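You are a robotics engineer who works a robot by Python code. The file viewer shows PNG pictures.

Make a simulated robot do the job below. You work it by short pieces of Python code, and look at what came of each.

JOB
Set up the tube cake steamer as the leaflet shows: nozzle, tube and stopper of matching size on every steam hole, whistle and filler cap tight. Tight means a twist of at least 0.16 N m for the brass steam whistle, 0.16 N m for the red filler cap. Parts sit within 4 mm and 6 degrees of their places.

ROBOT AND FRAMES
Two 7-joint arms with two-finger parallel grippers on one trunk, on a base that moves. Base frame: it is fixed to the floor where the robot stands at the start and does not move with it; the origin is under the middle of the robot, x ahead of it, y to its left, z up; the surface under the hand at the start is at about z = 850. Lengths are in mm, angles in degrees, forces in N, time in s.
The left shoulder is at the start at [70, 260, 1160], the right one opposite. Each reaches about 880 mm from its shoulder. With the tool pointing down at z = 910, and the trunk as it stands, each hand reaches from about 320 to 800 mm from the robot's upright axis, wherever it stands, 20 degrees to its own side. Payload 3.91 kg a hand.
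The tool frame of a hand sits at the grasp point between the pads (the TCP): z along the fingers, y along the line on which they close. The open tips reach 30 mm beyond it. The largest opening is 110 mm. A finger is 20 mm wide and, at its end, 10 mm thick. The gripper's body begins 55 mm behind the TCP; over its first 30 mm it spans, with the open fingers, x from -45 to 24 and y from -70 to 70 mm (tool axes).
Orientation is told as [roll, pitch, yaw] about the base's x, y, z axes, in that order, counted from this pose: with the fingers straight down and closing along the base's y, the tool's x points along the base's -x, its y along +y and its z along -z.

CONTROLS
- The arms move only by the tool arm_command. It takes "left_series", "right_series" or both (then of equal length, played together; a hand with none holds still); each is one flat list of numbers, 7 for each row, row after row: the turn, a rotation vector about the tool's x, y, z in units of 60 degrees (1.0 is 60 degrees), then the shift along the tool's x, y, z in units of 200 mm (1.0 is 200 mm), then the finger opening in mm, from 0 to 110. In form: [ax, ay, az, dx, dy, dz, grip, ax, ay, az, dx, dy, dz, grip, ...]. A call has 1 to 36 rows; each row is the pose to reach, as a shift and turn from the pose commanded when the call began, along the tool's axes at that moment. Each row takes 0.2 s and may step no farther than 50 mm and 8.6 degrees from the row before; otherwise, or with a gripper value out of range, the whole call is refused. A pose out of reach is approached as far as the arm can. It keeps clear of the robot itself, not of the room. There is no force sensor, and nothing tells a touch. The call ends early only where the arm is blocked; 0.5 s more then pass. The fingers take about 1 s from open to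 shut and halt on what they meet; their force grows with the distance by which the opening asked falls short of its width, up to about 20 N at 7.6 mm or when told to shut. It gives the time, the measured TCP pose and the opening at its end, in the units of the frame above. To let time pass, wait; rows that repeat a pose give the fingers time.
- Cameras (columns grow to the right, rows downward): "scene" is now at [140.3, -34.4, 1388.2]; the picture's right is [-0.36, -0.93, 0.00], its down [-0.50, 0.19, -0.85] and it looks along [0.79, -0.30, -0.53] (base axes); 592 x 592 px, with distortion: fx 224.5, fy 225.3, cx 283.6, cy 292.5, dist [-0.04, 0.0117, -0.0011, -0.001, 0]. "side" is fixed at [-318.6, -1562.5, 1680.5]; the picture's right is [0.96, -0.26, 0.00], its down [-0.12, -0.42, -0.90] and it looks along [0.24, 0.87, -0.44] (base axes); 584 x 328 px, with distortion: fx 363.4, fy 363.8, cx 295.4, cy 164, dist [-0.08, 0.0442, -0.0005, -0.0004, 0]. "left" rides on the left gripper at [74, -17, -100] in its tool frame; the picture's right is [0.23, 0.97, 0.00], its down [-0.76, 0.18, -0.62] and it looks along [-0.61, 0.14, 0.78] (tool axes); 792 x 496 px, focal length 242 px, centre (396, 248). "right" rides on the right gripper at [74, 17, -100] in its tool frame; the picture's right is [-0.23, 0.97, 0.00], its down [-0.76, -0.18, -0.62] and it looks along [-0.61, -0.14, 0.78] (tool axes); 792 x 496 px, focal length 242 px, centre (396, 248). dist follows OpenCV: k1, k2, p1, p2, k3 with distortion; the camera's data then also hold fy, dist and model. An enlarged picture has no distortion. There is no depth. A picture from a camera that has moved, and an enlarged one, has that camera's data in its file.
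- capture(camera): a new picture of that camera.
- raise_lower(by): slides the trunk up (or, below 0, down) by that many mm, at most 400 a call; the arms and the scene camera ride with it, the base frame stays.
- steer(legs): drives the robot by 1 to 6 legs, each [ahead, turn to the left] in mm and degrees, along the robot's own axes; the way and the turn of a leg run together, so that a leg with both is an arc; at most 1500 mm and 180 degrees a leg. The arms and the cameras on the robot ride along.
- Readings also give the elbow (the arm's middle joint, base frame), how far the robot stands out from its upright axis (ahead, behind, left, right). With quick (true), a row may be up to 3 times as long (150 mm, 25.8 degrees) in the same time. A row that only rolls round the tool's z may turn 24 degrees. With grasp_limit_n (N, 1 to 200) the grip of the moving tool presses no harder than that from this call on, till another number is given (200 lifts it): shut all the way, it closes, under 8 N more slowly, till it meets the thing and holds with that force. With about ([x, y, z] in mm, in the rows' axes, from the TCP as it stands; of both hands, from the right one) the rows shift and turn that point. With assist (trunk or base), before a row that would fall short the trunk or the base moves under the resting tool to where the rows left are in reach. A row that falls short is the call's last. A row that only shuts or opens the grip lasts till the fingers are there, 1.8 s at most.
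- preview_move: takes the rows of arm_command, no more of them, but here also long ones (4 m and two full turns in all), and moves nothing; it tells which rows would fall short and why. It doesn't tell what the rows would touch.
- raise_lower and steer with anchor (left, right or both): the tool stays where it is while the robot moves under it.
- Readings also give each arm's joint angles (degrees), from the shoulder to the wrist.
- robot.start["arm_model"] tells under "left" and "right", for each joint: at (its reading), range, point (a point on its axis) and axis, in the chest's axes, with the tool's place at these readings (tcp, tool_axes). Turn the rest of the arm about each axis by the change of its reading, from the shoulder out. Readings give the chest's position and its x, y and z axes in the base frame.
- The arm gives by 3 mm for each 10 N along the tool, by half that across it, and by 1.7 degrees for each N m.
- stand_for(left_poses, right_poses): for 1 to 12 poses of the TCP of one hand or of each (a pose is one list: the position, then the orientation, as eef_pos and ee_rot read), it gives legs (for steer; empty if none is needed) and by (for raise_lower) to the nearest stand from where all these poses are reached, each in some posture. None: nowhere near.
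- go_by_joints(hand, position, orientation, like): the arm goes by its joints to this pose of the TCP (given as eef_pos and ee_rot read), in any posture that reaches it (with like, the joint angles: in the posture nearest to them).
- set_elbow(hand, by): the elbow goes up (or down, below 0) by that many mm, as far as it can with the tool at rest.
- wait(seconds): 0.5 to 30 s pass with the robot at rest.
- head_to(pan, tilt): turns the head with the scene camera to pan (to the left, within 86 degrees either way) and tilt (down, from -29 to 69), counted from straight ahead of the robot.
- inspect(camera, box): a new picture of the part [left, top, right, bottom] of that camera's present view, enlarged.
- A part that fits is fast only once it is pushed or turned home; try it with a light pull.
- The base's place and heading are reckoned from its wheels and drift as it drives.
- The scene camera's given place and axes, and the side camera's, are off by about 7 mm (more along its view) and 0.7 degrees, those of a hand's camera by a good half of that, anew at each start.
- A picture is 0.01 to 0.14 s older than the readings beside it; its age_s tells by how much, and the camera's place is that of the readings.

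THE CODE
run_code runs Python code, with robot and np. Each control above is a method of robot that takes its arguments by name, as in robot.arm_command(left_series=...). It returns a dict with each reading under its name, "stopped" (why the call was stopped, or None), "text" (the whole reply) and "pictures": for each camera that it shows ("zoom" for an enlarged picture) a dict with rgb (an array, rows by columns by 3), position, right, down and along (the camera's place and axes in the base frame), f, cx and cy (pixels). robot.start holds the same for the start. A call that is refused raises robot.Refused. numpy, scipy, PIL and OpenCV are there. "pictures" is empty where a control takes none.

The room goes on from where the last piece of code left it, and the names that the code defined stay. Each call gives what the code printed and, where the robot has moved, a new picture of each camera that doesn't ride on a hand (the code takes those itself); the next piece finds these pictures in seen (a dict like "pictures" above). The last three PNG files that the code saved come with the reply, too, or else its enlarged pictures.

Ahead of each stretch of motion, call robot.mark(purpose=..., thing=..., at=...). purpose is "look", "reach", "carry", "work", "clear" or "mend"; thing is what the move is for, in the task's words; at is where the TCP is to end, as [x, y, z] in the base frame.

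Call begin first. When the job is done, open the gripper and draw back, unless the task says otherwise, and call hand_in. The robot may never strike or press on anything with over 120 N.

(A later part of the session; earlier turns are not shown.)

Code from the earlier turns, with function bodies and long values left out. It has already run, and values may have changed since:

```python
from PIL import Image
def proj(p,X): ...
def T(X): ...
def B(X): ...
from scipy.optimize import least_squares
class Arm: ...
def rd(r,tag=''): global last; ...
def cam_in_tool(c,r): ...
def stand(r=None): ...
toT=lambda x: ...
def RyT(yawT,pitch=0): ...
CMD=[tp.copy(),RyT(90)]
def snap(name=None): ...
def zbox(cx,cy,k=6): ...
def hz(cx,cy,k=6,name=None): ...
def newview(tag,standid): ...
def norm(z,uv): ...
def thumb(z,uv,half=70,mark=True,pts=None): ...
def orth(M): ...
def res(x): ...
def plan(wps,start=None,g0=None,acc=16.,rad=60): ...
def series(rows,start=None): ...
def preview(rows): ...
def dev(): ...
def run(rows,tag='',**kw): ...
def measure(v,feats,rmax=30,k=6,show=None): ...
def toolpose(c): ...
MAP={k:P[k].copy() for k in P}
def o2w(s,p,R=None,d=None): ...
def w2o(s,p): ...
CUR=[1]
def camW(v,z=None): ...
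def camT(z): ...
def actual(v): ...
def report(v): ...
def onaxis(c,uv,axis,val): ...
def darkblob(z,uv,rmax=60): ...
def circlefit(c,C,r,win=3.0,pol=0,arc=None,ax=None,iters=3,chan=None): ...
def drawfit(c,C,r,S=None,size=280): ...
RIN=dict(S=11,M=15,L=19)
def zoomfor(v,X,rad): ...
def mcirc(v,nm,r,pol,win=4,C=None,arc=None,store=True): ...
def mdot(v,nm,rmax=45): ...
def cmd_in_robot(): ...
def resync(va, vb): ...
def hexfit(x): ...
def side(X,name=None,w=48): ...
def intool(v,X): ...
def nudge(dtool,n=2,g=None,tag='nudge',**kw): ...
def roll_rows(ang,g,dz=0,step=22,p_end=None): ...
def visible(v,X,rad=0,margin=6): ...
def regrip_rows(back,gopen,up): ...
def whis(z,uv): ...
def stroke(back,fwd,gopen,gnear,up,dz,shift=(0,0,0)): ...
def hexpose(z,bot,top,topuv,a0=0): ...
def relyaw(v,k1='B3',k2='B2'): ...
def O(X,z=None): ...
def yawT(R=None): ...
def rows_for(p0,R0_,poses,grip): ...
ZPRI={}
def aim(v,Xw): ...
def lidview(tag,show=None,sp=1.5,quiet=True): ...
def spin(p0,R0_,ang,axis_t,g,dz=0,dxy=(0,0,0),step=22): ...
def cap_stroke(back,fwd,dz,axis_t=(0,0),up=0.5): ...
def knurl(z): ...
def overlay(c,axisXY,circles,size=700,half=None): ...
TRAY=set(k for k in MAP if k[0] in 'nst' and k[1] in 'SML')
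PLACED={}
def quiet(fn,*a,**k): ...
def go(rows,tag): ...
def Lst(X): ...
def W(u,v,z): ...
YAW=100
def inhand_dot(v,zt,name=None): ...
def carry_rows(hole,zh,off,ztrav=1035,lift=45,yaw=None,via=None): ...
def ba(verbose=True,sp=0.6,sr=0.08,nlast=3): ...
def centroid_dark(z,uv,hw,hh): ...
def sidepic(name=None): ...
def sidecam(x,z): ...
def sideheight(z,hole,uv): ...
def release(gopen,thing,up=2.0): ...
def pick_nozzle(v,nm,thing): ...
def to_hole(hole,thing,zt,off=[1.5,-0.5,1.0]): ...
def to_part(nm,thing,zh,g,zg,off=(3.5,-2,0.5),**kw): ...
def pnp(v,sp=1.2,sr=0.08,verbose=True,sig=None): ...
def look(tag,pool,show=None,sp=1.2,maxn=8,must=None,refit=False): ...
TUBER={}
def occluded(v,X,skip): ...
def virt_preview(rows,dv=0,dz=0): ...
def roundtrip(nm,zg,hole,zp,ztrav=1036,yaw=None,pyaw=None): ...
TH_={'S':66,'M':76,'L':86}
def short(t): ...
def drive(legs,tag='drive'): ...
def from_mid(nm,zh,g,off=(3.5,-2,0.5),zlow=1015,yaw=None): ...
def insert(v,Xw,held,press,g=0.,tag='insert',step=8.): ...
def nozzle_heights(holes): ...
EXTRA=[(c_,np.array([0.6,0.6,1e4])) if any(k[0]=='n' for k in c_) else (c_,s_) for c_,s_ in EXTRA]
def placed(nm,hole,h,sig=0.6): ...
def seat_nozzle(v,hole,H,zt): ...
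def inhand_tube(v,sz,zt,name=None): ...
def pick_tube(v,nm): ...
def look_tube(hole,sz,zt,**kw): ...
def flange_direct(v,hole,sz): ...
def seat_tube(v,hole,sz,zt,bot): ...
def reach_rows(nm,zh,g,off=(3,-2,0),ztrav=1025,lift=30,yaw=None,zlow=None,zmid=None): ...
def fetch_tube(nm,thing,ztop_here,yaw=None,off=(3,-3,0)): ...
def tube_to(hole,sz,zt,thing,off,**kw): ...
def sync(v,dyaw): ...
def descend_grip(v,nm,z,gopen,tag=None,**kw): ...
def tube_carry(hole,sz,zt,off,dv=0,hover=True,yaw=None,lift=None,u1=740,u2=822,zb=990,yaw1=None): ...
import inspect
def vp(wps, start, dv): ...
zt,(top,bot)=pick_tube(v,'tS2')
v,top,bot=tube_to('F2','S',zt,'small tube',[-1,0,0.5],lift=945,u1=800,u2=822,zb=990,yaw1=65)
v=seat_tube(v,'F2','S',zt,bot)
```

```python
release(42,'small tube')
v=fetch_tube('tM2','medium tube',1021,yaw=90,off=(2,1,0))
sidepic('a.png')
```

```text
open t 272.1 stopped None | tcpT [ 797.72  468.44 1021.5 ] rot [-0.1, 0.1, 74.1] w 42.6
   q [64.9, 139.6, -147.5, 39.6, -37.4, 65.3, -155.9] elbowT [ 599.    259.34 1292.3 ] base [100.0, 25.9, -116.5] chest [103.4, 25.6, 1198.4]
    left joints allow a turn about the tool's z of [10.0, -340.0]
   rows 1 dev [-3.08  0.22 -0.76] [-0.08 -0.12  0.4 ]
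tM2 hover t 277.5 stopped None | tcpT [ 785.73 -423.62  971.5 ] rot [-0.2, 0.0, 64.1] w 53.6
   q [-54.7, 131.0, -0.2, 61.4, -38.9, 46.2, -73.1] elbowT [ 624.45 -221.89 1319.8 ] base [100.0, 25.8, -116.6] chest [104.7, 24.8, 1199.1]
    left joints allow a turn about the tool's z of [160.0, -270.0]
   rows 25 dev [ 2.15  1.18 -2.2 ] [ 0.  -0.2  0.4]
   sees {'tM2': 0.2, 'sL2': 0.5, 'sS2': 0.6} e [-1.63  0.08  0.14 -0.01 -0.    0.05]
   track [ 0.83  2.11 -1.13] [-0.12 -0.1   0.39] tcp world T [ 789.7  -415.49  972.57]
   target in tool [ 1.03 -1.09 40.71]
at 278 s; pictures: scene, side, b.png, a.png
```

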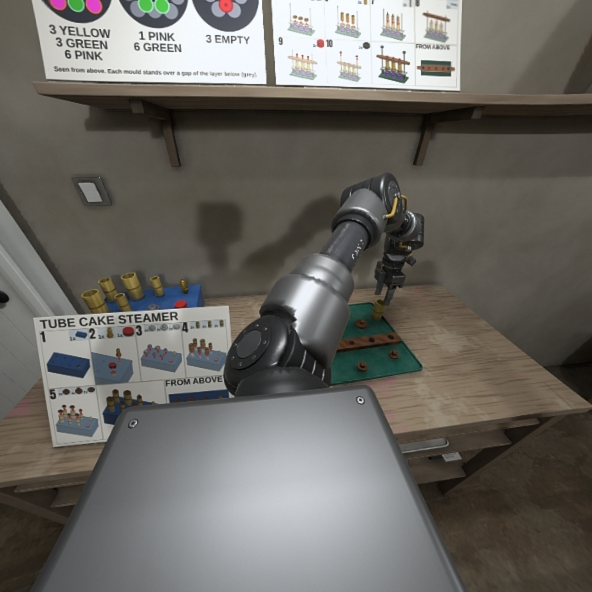

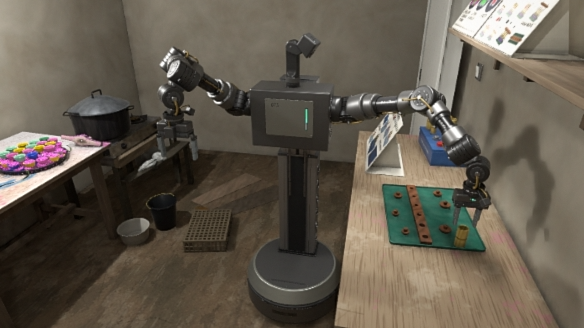

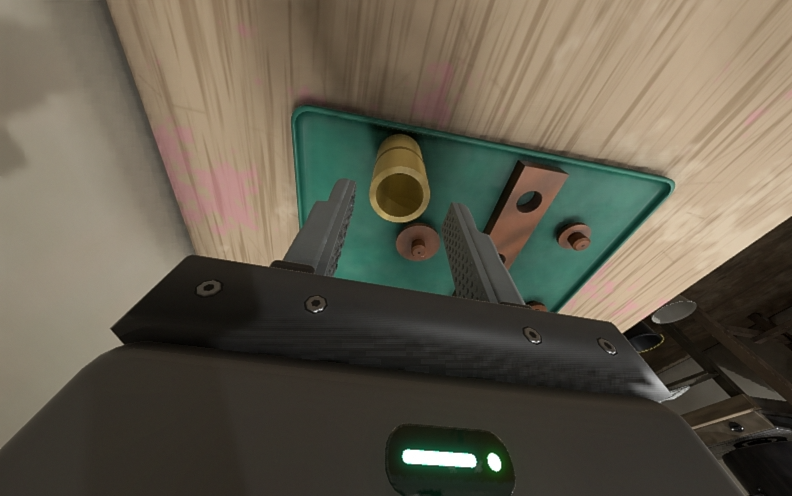

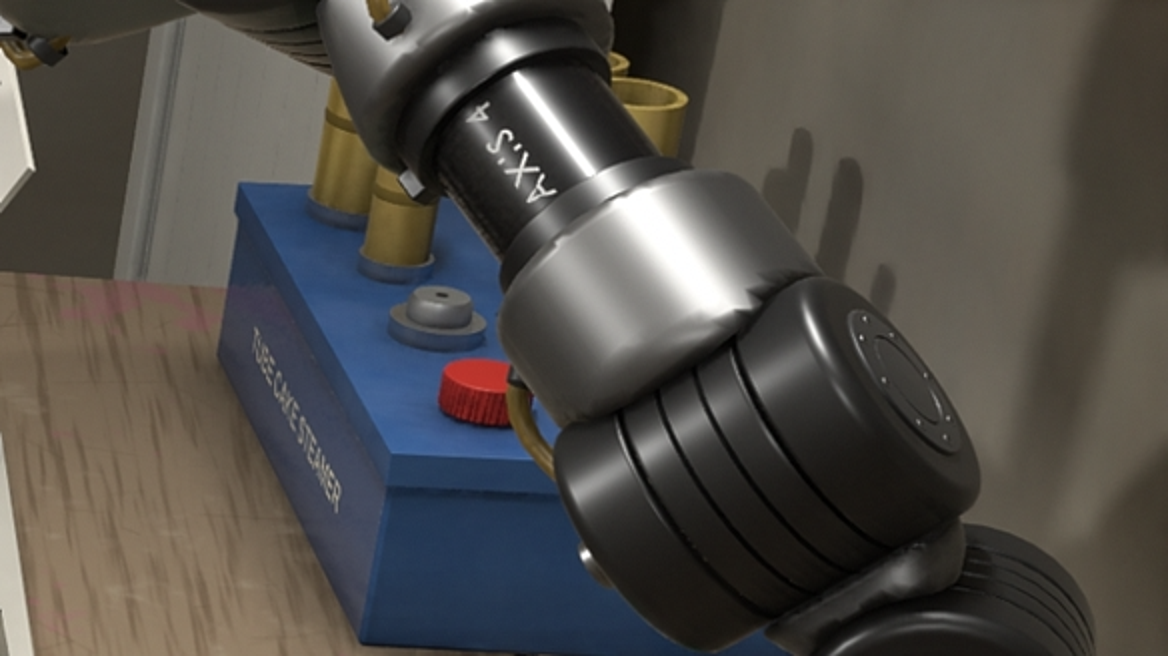

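```python
zt,(top,bot)=pick_tube(v,'tM2')
v,top,bot=tube_to('F3','M',zt,'medium tube',[-5,-1,2],lift=905,u1=790,u2=810,zb=988)
```

```text
tM2 grip t 279.7 stopped None | tcpT [ 788.19 -423.63  933.3 ] rot [-0.1, -0.1, 64.0] w 37.4
   q [-60.7, 129.9, 2.2, 59.7, -35.2, 44.6, -71.3] elbowT [ 632.21 -227.88 1290.7 ] base [100.0, 25.9, -116.5] chest [104.8, 25.0, 1199.1]
    left joints allow a turn about the tool's z of [150.0, -260.0]
   rows 5 dev [ 3.44  2.28 -1.69] [ 0.1 -0.1  0.3]
   sees {'sL2': 0.3, 'sS2': 0.4} e [-0.24 -0.18 -0.78 -0.02 -0.03  0.01]
   track [ 2.19  2.44 -0.89] [ 0.15 -0.07  0.33] tcp world T [ 792.23 -416.26  934.11]
   in hand top [ 0.64 -0.06  2.25] r 14.88 inl 0.87 bottom [ 0.42 -0.13 78.25] r 19.04 inl 1.00
F3 hover t 285.0 stopped None | tcpT [ 804.38  389.52 1048.8 ] rot [0.0, -0.2, 73.9] w 37.4
   q [45.4, 142.2, -141.7, 67.3, -11.0, 56.0, -127.4] elbowT [ 588.04  219.91 1383.4 ] base [100.1, 25.8, -116.6] chest [104.2, 24.5, 1198.6]
    left joints allow a turn about the tool's z of [50.0, -350.0]
   rows 23 dev [-2.23  3.84 -0.15] [0.2  0.04 0.2 ]
   sees {'tB3': 0.1} e [-0.25  1.23  0.06  0.   -0.    0.01]
   track [-3.09  5.22  0.21] [0.24 0.02 0.17] tcp world T [ 806.01  398.16 1049.16]
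   nozzle in tool [ 6.13  3.01 83.4 ]
   in hand top [ 0.52 -0.06  2.25] r 14.88 inl 0.97 bottom [ 0.29 -0.13 78.25] r 19.00 inl 0.77
at 285 s; pictures: scene, side, b.png, c.png, a.png
```

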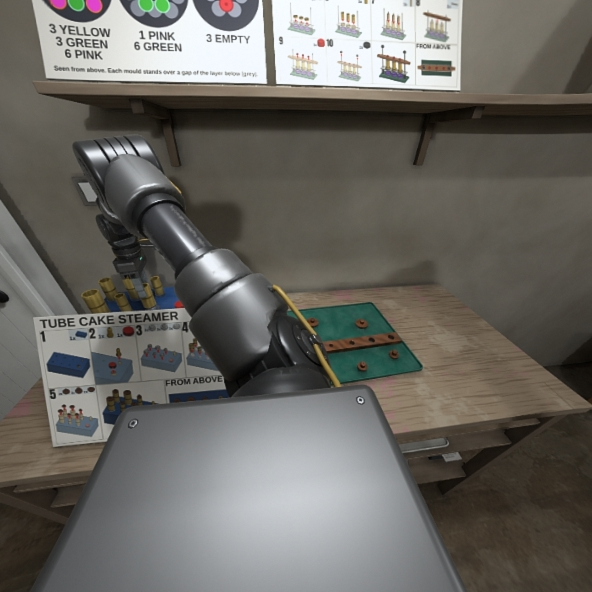

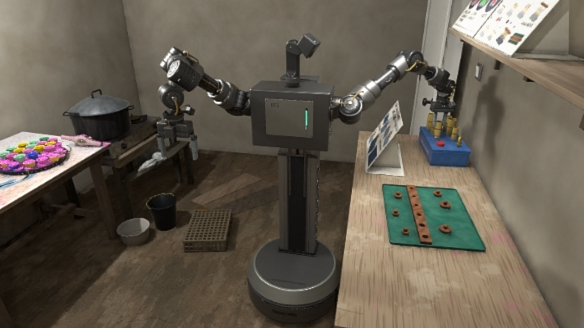

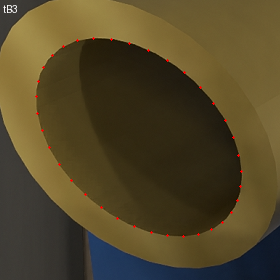

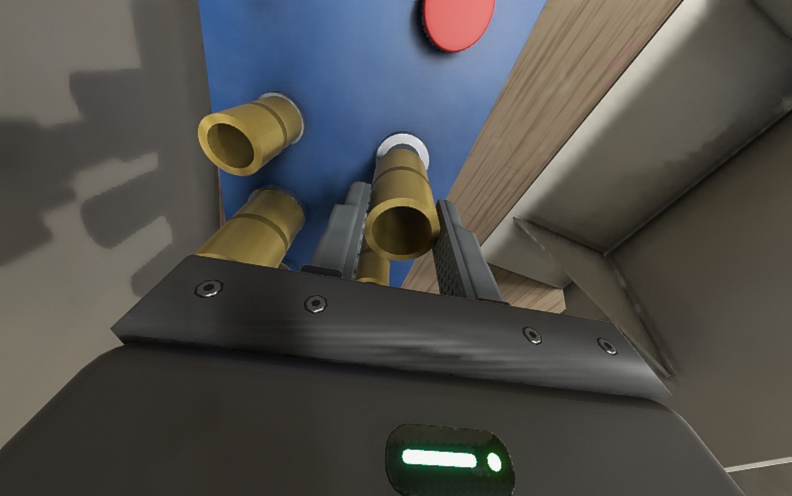

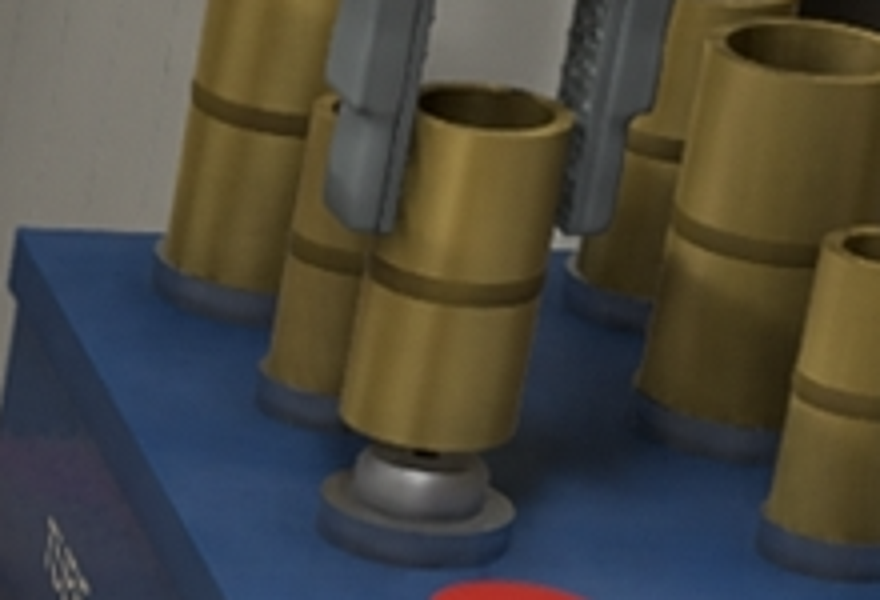

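```python
v=seat_tube(v,'F3','M',zt,bot)
```

```text
flange by map [ 6.17  3.01 94.4 ] direct [ 4.63  0.47 94.4 ] r 21.20 inl 0.83
Traceback (most recent call last):
  File "code119", line 1, in <module>
    v=seat_tube(v,'F3','M',zt,bot)
  File "code101", line 9, in seat_tube
    C=flange_direct(v,hole,sz); X=intool(v,MAP['n'+hole]-[0,0,11]); assert np.linalg.norm(C-X)<1.5
                                                                           ^^^^^^^^^^^^^^^^^^^^^^^
AssertionError
at 285 s; pictures: none, as the robot has not moved
```

```python
ct=camT(v['cam']); X=intool(v,MAP['nF3']-[0,0,11]); z=hz(*proj(ct,X+[8,0,0]),6); c=camT(z)
C=flange_direct(v,'F3','M')
Image.fromarray(overlay(c,C,[(21.1,C[2]),(21.1,C[2]+6)])).save('a.png')
Image.fromarray(overlay(c,X,[(21.1,X[2]),(21.1,X[2]+6)])).save('b.png')
```

```text
   flange by map [ 6.17  3.01 94.4 ] direct [ 4.63  0.47 94.4 ] r 21.20 inl 0.83
at 285 s; pictures: a.png, b.png
```

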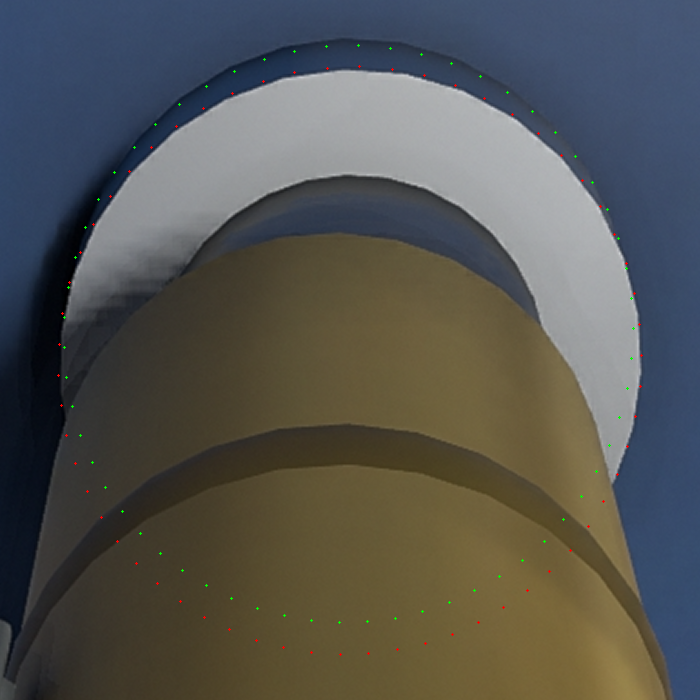

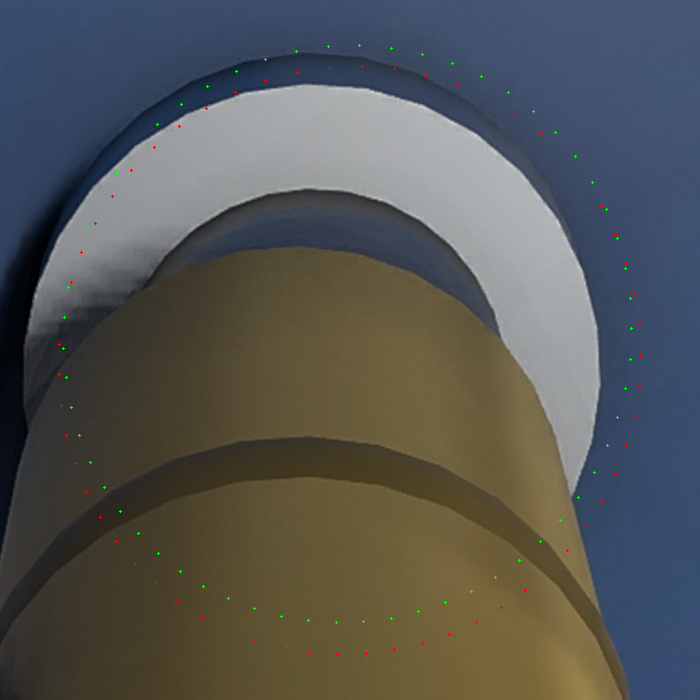

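```python
hole,sz='F3','M'
p,R=o2w(v['stand'],*actual(v)); tgt=p+R@C
insert(v,tgt,bot,1.8)
v=look('tF3_in',set(PLACED)-{'nF3'}); v['skip']=True
top,bot2=inhand_tube(v,sz,zt); t=intool(v,MAP['n'+hole]-[0,0,11]); gap=t[2]-(zt+TH_[sz]); print('   flange in tool',t,'gap',round(gap,2))
zz=side(MAP[hole]+B([10,3,40]),'a.png')
Image.fromarray(v['hz']['rgb']).save('b.png')
```

```text
shift [  0.17  -4.31 -16.17]
insert t 286.6 stopped None | tcpT [ 804.4   383.17 1031.9 ] rot [-0.2, -0.4, 74.0] w 37.4
   q [46.2, 141.6, -141.7, 69.1, -11.0, 53.2, -126.7] elbowT [ 593.57  217.06 1377.5 ] base [100.1, 25.9, -116.5] chest [103.7, 24.7, 1198.6]
    left joints allow a turn about the tool's z of [50.0, -350.0]
   rows 5 dev [-2.38  1.8   0.92] [ 0.43 -0.13  0.3 ]
   sees {'tB3': 0.1} e [-0.42  1.67  0.1   0.   -0.    0.01]
   track [-3.61  3.6   2.14] [ 0.44 -0.02  0.24] tcp world T [ 805.68  392.23 1033.12]
   in hand top [ 0.53 -0.08  2.25] r 14.92 inl 0.97 bottom [ 1.46 -0.89 78.25] r 21.08 inl 1.00
   flange in tool [ 0.59  1.71 78.39] gap 0.14
at 287 s; pictures: scene, side, a.png, b.png
```

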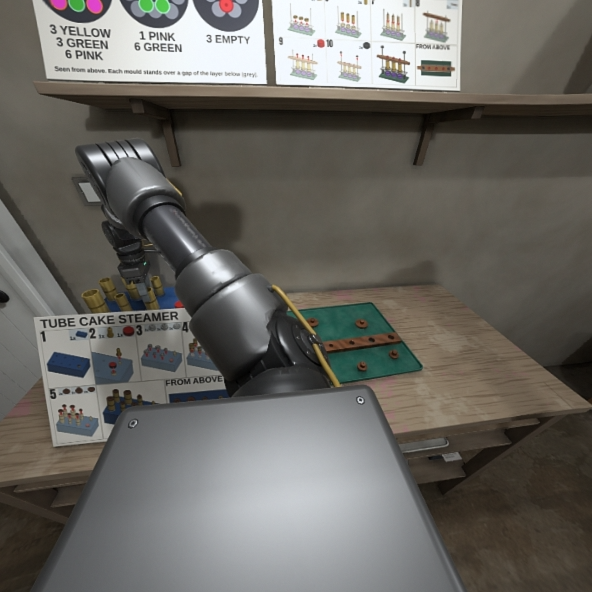

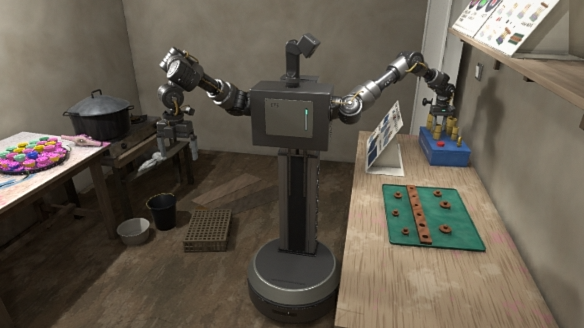

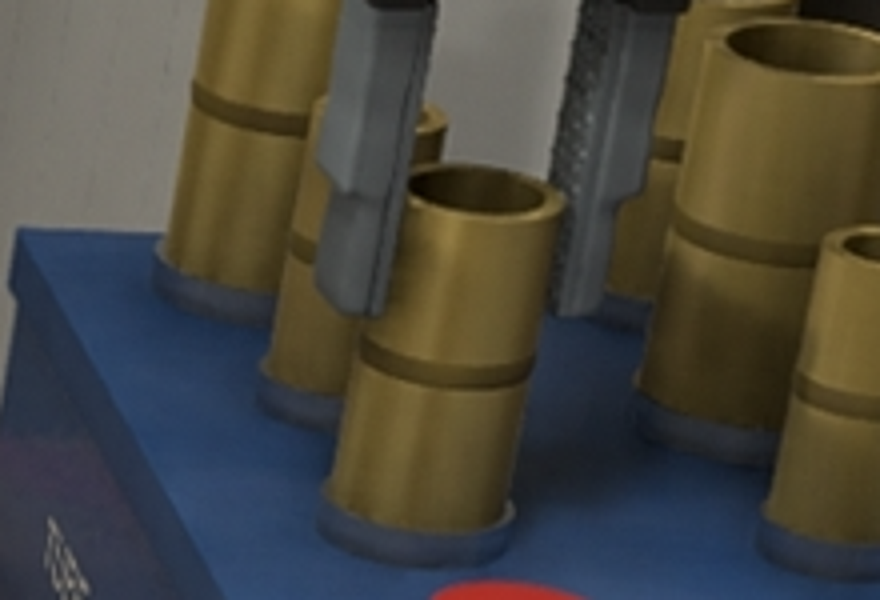

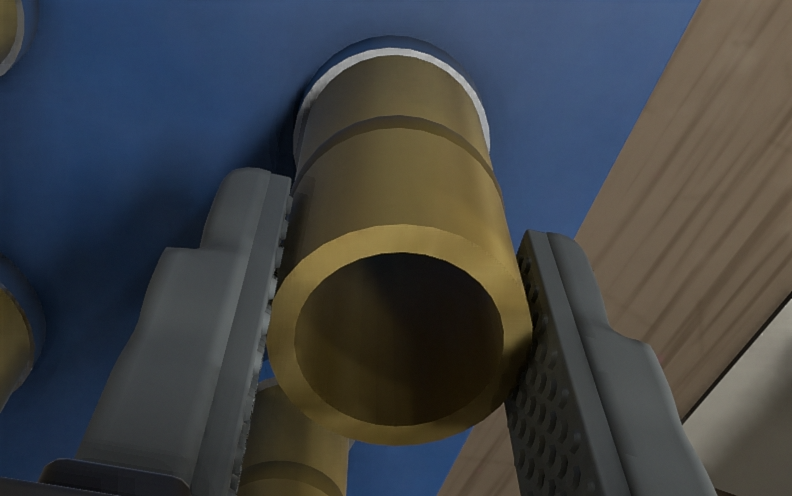

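```python
del PLACED['nF3']; nm='tF3'; TUBER[nm]=RIN['M']
MAP[nm]=MAP['F3']+[0,0,9.7+TH_['M']]; ZPRI[nm]=(MAP[nm][2],0.5); PLACED[nm]='F3'; EXTRA.append(({nm:1,'F3':-1},np.array([1.,1.,1e4])))
print({k:T(MAP[k]).round(1).tolist() for k in MAP})
r=robot.inspect(camera='scene',box=[30,310,200,450]); Image.fromarray(r['pictures']['zoom']['rgb']).save('a.png')
r=robot.inspect(camera='scene',box=[40,375,115,450]); Image.fromarray(r['pictures']['zoom']['rgb']).save('b.png')
r=robot.inspect(camera='side',box=[378,180,490,252]); Image.fromarray(r['pictures']['zoom']['rgb']).save('c.png')
```

```text
{'nM1': [647.9, -53.0, 893.3], 'nS1': [652.1, -124.5, 893.2], 'nS2': [656.6, -196.1, 893.5], 'nM2': [660.8, -267.8, 893.5], 'nL1': [664.8, -339.3, 893.1], 'nL2': [669.5, -410.1, 893.6], 'tS1': [829.1, -97.1, 921.7], 'tM1': [829.2, -283.4, 931.8], 'tL1': [765.8, -253.9, 941.7], 'tS2': [840.5, -398.7, 921.7], 'tM2': [790.9, -416.6, 931.9], 'tL2': [566.1, -327.7, 941.7], 'cap': [704.3, -208.2, 872.0], 'wh': [566.0, -38.0, 903.1], 'sM1': [759.5, -71.0, 884.2], 'sL1': [778.1, -159.5, 884.0], 'sL2': [751.2, -339.4, 884.0], 'sM2': [584.7, -120.8, 884.2], 'sS1': [568.2, -268.1, 884.0], 'sS2': [600.4, -386.0, 884.0], 'stud': [906.4, 308.9, 965.1], 'B3': [898.2, 400.7, 945.2], 'sv1': [911.1, 302.2, 945.8], 'sv2': [903.0, 301.7, 944.4], 'neck': [811.8, 300.5, 959.9], 'B2': [891.3, 480.9, 945.2], 'B1': [884.4, 561.1, 945.2], 'F3': [804.0, 392.6, 945.2], 'F2': [797.1, 472.8, 945.2], 'F1': [790.2, 553.0, 945.2], 'nB1': [883.9, 561.6, 965.9], 'nF2': [797.7, 473.4, 966.0], 'nB3': [897.8, 400.0, 965.9], 'nF3': [804.1, 391.9, 965.7], 'nB2': [890.6, 481.2, 965.8], 'nF1': [789.8, 552.6, 965.8], 'tB1': [883.2, 561.1, 1030.7], 'tB2': [891.2, 481.0, 1040.9], 'tB3': [898.1, 400.9, 1020.9], 'tF1': [790.1, 552.9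, 1040.8], 'tF2': [797.1, 472.8, 1020.9], 'tF3': [804.0, 392.6, 1030.9]}
at 287 s; pictures: a.png, b.png, c.png
```

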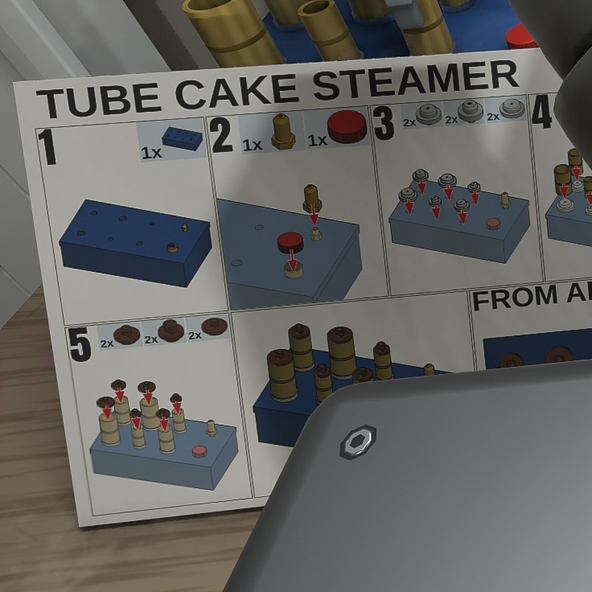

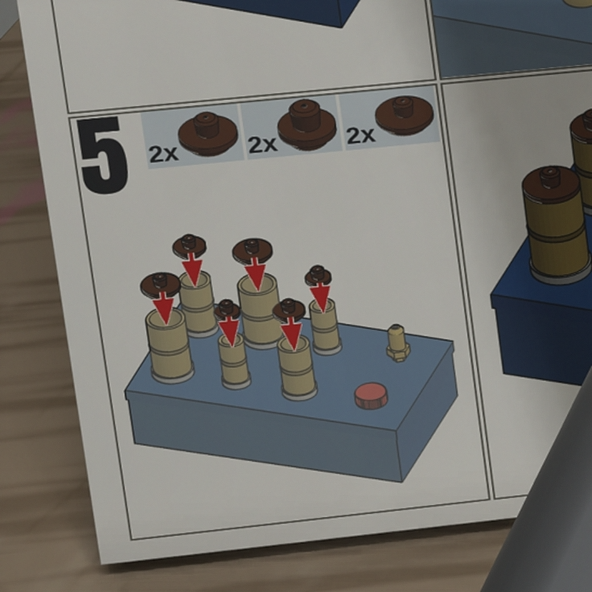

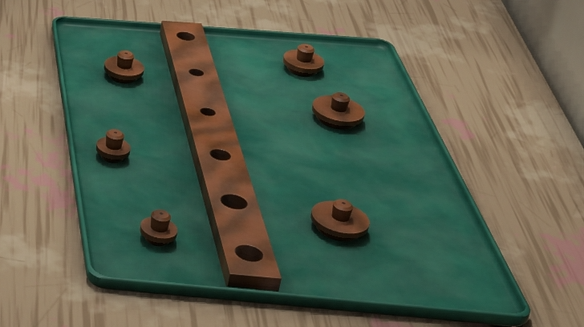

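```python
def fetch_stopper(nm,thing,zup,off=(3,0,0),yaw=None,zmid=None):
    return to_part(nm,thing,902+36,32,902,off=off,yaw=yaw,ztrav=zup,zmid=zmid or max(1050,zup-25),zlow=1020)
release(50,'medium tube')
v=fetch_stopper('sS2','small stopper',1076,yaw=95)
sidepic('a.png')
```

```text
open t 287.5 stopped None | tcpT [ 803.5   383.62 1031.1 ] rot [-0.1, -0.3, 73.9] w 50.6
   q [46.1, 141.6, -141.6, 69.2, -11.0, 53.2, -126.7] elbowT [ 593.57  217.06 1377.5 ] base [100.0, 25.8, -116.6] chest [103.9, 24.5, 1198.6]
    left joints allow a turn about the tool's z of [50.0, -350.0]
   rows 1 dev [-3.28  2.25 -1.88] [ 0.31 -0.05  0.2 ]
sS2 hover t 292.7 stopped None | tcpT [ 594.15 -391.92  935.9 ] rot [-0.3, -0.2, 69.2] w 32.1
   q [-45.3, 134.4, 5.7, 104.0, -37.5, 18.5, -40.1] elbowT [ 610.22 -214.09 1365.6 ] base [100.1, 25.8, -116.6] chest [103.9, 24.3, 1198.3]
    left joints allow a turn about the tool's z of [140.0, -220.0]
   rows 24 dev [ 1.97  0.66 -2.1 ] [ 0.23 -0.28  0.5 ]
   sees {'sS2': 0.3, 'sL2': 0.3} e [-0.72 -0.44  0.1  -0.   -0.01  0.02]
   track [ 1.01  0.22 -2.69] [ 0.3  -0.42  0.51] tcp world T [ 598.38 -385.81  935.31]
   target in tool [ 0.65 -1.56 51.29]
at 293 s; pictures: scene, side, b.png, a.png
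```

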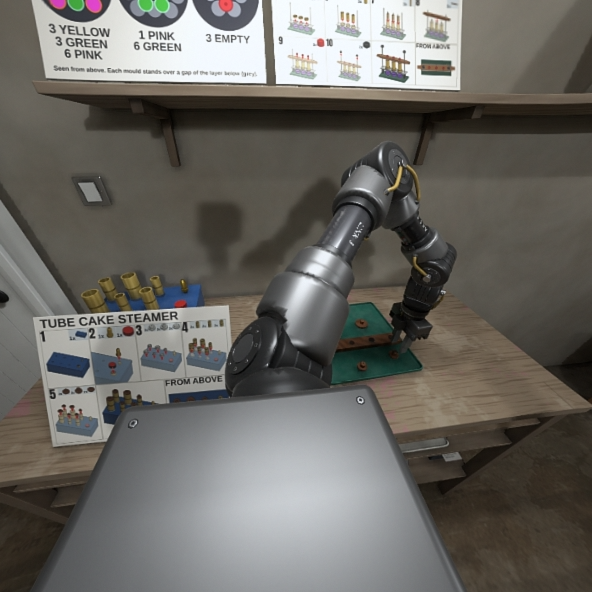

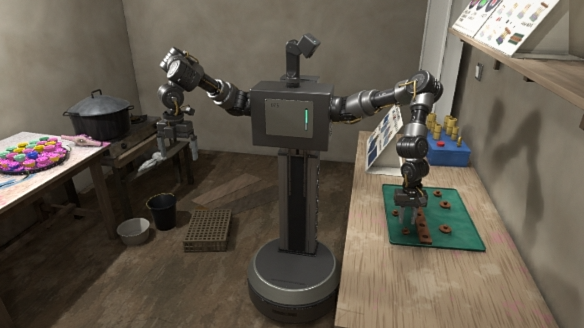

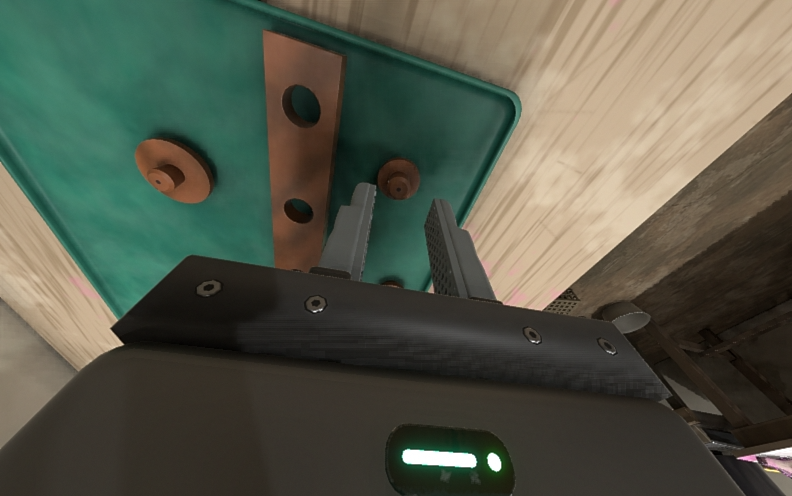

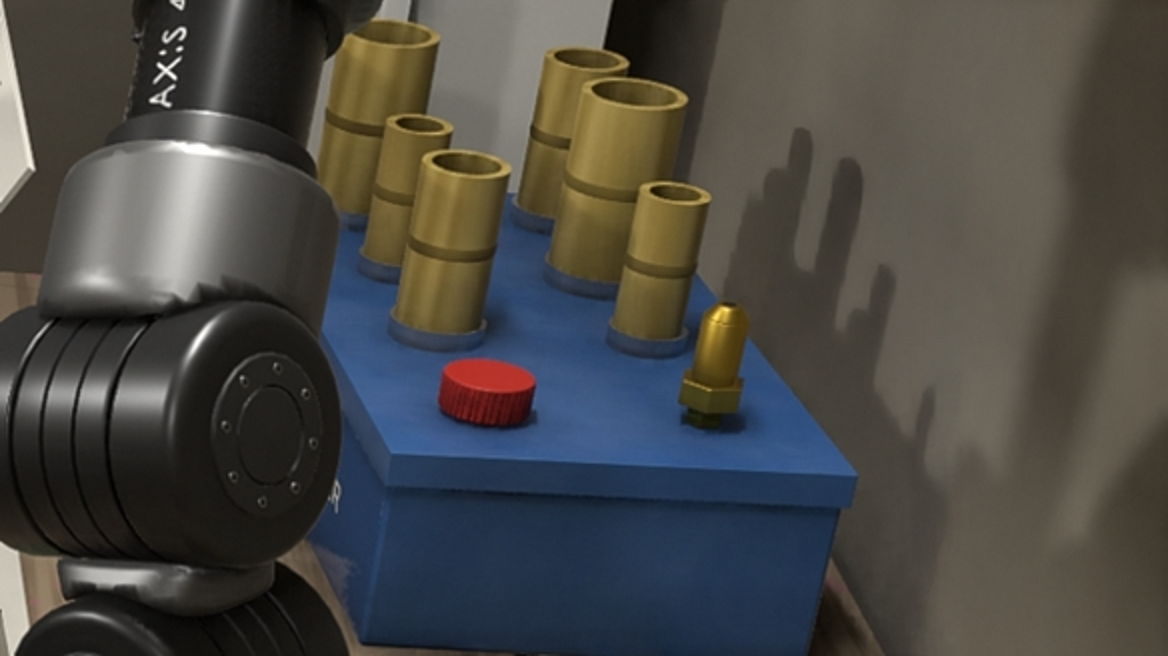

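```python
cw=camW(v); ims=[]
for nm,R_ in (('sS2',15),('sL2',23)):
    X=MAP[nm]; ct=camT(v['cam']); Xt=intool(v,X-[0,0,10]); z=hz(*proj(ct,Xt),6); c=camT(z)
    Xt=intool(v,X); zt0=Xt[2]
    ims.append(overlay(c,Xt,[(8,zt0+1.2),(8,zt0+13.6),(R_,zt0+13.6),(R_,zt0+19),(R_-5,zt0+28)]))
Image.fromarray(np.hstack(ims)).save('a.png')
r=robot.inspect(camera='side',box=[435,218,460,240]); Image.fromarray(r['pictures']['zoom']['rgb']).save('b.png')
```

```text
at 293 s; pictures: a.png, b.png
```

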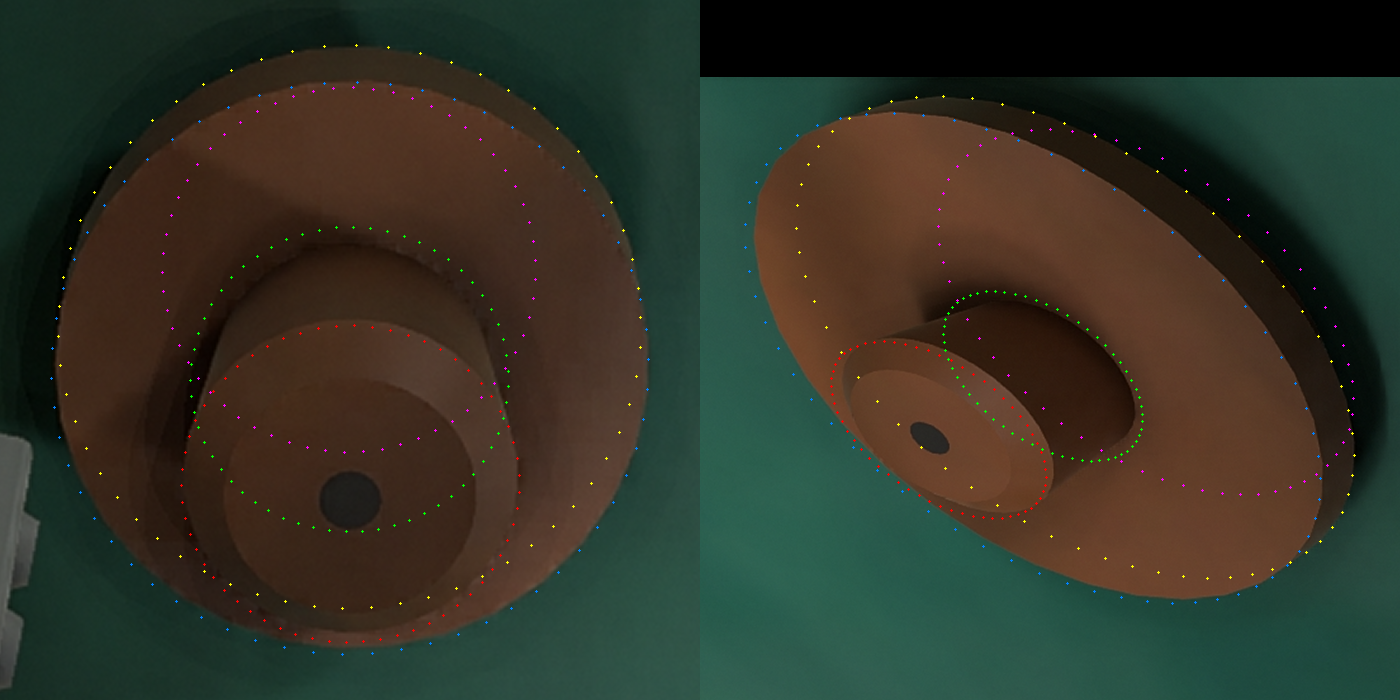

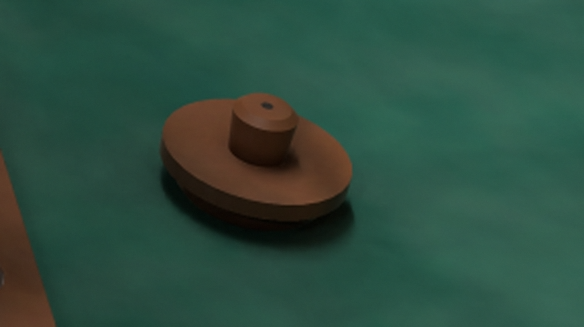

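```python
DT,DB,PB=14.2,19.2,28.2   # disc top, disc bottom, plug bottom below the knob's dot
def inhand_stopper(v,sz,zt,name=None):
    dot,_=inhand_dot(v,zt); R_=RIN[sz]+4; ct=camT(v['cam'])
    z=hz(*proj(ct,[4,0,zt+DT]),4.5); c=camT(z); v['hz']=z
    f=circlefit(c,[dot[0],dot[1],zt+DT],R_-0.1,1.2,0,arc=[(-65,40)]); disc=None
    if f is not None: disc=np.r_[least_squares(lambda x:np.linalg.norm(f[3]-x,axis=1)-(R_-0.1),f[0][:2]).x,zt+DT]
    print('   in hand dot',dot,'disc',disc,f and 'r %.2f inl %.2f'%f[1:3])
    if name: Image.fromarray(overlay(c,dot,[(8,zt+2),(R_,zt+DT),(R_,zt+DB)])).save(name)
    return dot,disc
def pick_stopper(v,nm):
    descend_grip(v,nm,902.3,26); TRAY.discard(nm)
    assert 11.5<last['left_width']<17, last['left_width']
    v=look(nm+'_grip',TRAY); zt=actual(v)[0][2]-MAP[nm][2]
    return zt,inhand_stopper(v,nm[1],zt,'a.png')
zt,(dot,disc)=pick_stopper(v,'sS2'); print(zt)
```

```text
sS2 grip t 294.6 stopped None | tcpT [ 597.6  -390.99  902.8 ] rot [-0.4, 0.2, 69.2] w 14.4
   q [-50.2, 133.3, 6.4, 102.8, -34.9, 15.3, -40.5] elbowT [ 614.97 -222.79 1346.2 ] base [100.1, 25.8, -116.6] chest [103.9, 24.2, 1198.3]
    left joints allow a turn about the tool's z of [140.0, -220.0]
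   rows 5 dev [ 3.43  1.8  -2.19] [-0.16 -0.42  0.5 ]
   sees {'sL2': 0.0} e [-0.37  0.13 -0.21  0.    0.01  0.  ]
   track [ 2.15  1.79 -1.71] [-0.16 -0.28  0.43] tcp world T [ 601.5  -384.45  903.27]
   in hand dot [ 0.94 -0.11 19.24] disc [ 0.88 -0.1  33.44] r 14.61 inl 0.80
19.238189212334987
at 295 s; pictures: scene, side, a.png
```

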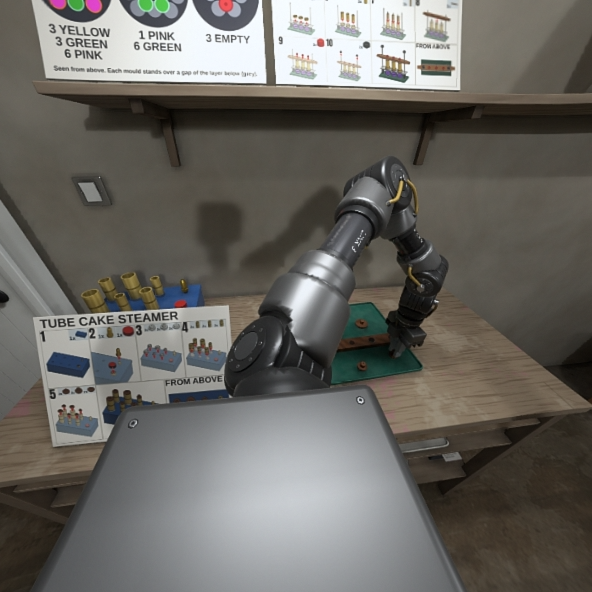

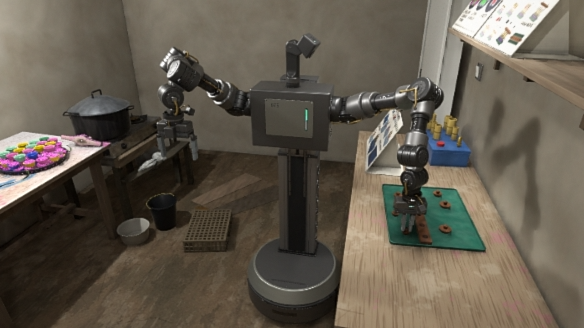

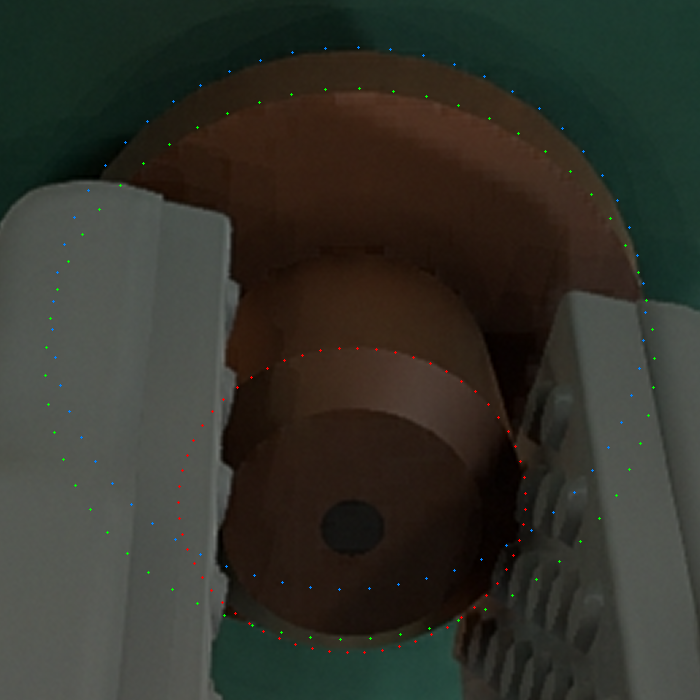

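```python
def stopper_carry(hole,zt,off,ztrav,u1=760,u2=815,yaw=None,dv=0,clear=9,via=None,lift=940,start=None,first=True):
    Hh=zt+PB; X=MAP['t'+hole]; zh=X[2]+clear+Hh; c=T(o2w(CUR[0],CMD[0])); yaw=YAW if yaw is None else yaw
    tg=O(X,zh)-B(off); ztrav=max(ztrav,tg[2]+8)
    wps=[dict(p=np.r_[CMD[0][:2],lift],g=0,v=36,r=18),dict(p=W(max(u1,c[0]),-10,ztrav-35),R=RyT(yaw))] if first else []
    wps+=[dict(p=W(u2,305,ztrav),R=RyT(yaw),r=80)]
    if via: wps.append(dict(p=W(*via,ztrav),r=50))
    wps+=[dict(p=np.r_[tg[:2],ztrav],r=12),dict(p=tg,v=16)]
    return plan(wps,g0=0,start=start)
def look_stopper(hole,sz,zt,**kw):
    v=look('s'+hole+'_hover',set(PLACED)-{'t'+hole},'b.png',**kw); print('   tube in tool',intool(v,MAP['t'+hole]))
    dot,disc=inhand_stopper(v,sz,zt); side(MAP['t'+hole]+B([0,0,5]),'a.png'); Image.fromarray(v['hz']['rgb']).save('c.png'); return v,dot,disc
def stopper_to(hole,sz,zt,thing,off,ztrav,**kw):
    robot.mark(purpose='carry',thing=thing,at=Lst(O(MAP['t'+hole],MAP['t'+hole][2]+DB+zt)))
    go(stopper_carry(hole,zt,off,ztrav,**kw),hole+' hover'); return look_stopper(hole,sz,zt)
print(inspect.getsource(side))
v,dot,disc=stopper_to('F2','S',zt,'small stopper',[-4,0.5,0.5],1092,u1=770)
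```

```text
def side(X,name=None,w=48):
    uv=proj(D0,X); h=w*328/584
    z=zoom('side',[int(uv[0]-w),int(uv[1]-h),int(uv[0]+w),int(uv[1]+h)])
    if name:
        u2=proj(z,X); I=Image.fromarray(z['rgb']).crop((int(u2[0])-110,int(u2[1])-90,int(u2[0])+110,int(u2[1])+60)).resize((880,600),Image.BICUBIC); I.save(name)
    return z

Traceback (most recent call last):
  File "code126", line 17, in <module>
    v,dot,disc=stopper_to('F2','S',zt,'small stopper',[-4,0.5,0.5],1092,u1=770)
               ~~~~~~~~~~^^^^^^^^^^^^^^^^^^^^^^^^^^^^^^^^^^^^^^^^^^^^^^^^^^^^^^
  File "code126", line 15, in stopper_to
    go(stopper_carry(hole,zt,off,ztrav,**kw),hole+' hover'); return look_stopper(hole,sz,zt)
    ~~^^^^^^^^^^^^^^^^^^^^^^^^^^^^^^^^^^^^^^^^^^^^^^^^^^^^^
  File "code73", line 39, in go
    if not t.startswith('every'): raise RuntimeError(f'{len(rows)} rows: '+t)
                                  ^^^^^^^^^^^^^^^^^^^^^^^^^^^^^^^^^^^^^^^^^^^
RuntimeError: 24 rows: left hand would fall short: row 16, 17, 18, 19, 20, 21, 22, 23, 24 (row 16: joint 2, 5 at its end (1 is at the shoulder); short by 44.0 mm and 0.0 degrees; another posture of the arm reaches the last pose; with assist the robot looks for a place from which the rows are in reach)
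at 295 s; pictures: scene, side
```

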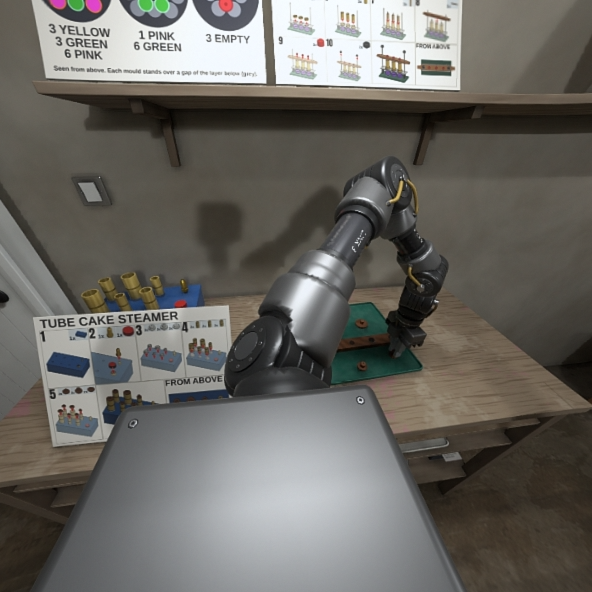

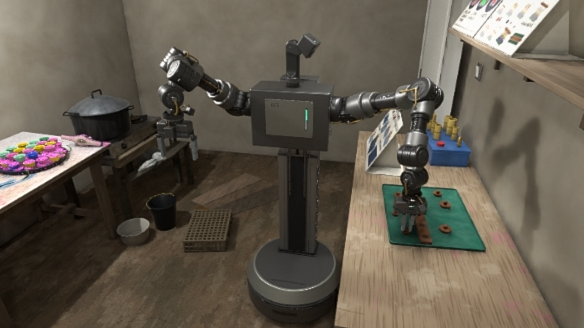

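```python
def stopper_carry(hole,zt,off,ztrav,u1=820,u2=830,z1=1030,z2=None,yaw=None,clear=9,via=None,lift=940,start=None,first=True,v1=-10):
    Hh=zt+PB; X=MAP['t'+hole]; zh=X[2]+clear+Hh; c=T(o2w(CUR[0],CMD[0])); yaw=YAW if yaw is None else yaw
    tg=O(X,zh)-B(off); ztrav=max(ztrav,tg[2]+8)
    wps=[dict(p=np.r_[CMD[0][:2],lift],g=0,v=36,r=18),dict(p=W(u1,v1,z1),R=RyT(yaw),r=120)] if first else []
    wps+=[dict(p=W(u2,305,z2 or ztrav),R=RyT(yaw),r=60)]
    if via: wps.append(dict(p=W(*via,ztrav),r=50))
    wps+=[dict(p=np.r_[tg[:2],ztrav],r=12),dict(p=tg,v=16)]
    return plan(wps,g0=0,start=start)
for u1 in (790,820,850):
    for u2 in (815,835):
        for z1 in (1010,1040):
            rows=stopper_carry('F2',zt,[-4,.5,.5],1092,u1=u1,u2=u2,z1=z1); print(u1,u2,z1,len(rows),preview(rows)[:130])
```

```text
790 815 1010 24 every row is in reach
790 815 1040 24 every row is in reach
790 835 1010 25 every row is in reach
790 835 1040 25 every row is in reach
820 815 1010 25 every row is in reach
820 815 1040 25 every row is in reach
820 835 1010 25 every row is in reach
820 835 1040 25 every row is in reach
850 815 1010 25 every row is in reach
850 815 1040 25 every row is in reach
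850 835 1010 25 every row is in reach
850 835 1040 25 every row is in reach
at 295 s; pictures: scene, side
```

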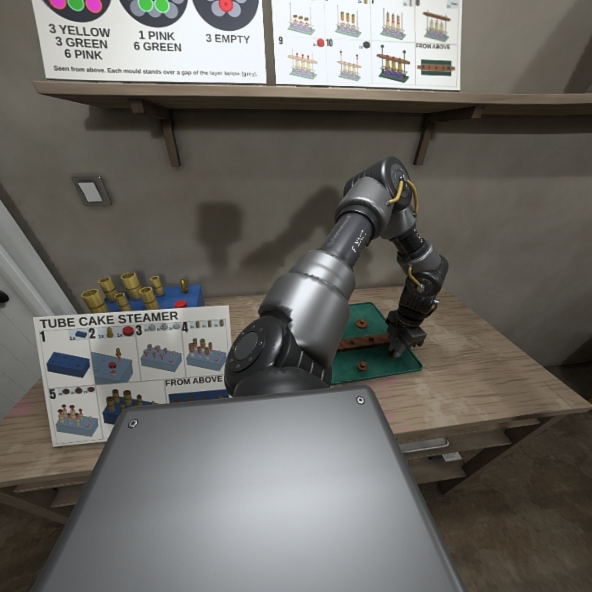

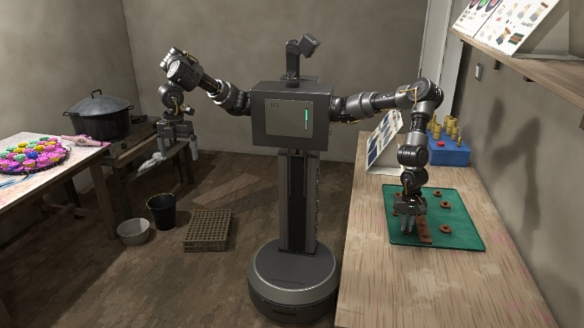

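```python
v,dot,disc=stopper_to('F2','S',zt,'small stopper',[-4,0.5,0.5],1092,u1=805,u2=822,z1=1020)
```

```text
F2 hover t 300.1 stopped None | tcpT [ 798.56  465.84 1077.3 ] rot [-0.4, 0.1, 74.3] w 14.4
   q [57.9, 140.5, -146.6, 40.8, -33.5, 70.7, -152.4] elbowT [ 596.14  250.23 1326.3 ] base [100.1, 25.8, -116.6] chest [103.7, 24.3, 1198.3]
    left joints allow a turn about the tool's z of [20.0, -340.0]
   rows 25 dev [-0.26  0.81  0.47] [-0.03 -0.41  0.6 ]
   sees {'tF3': 4.2, 'tB2': 4.2} e [-0.49  2.46  1.66  0.01 -0.   -0.2 ]
   track [-3.45  1.3   2.21] [ 0.07 -0.18  0.28] tcp world T [ 797.62  473.56 1079.04]
   tube in tool [ 0.72  0.88 58.14]
   in hand dot [ 0.8  -0.07 19.24] disc [ 0.75 -0.18 33.44] r 14.96 inl 0.83
at 300 s; pictures: scene, side, b.png, a.png, c.png
```

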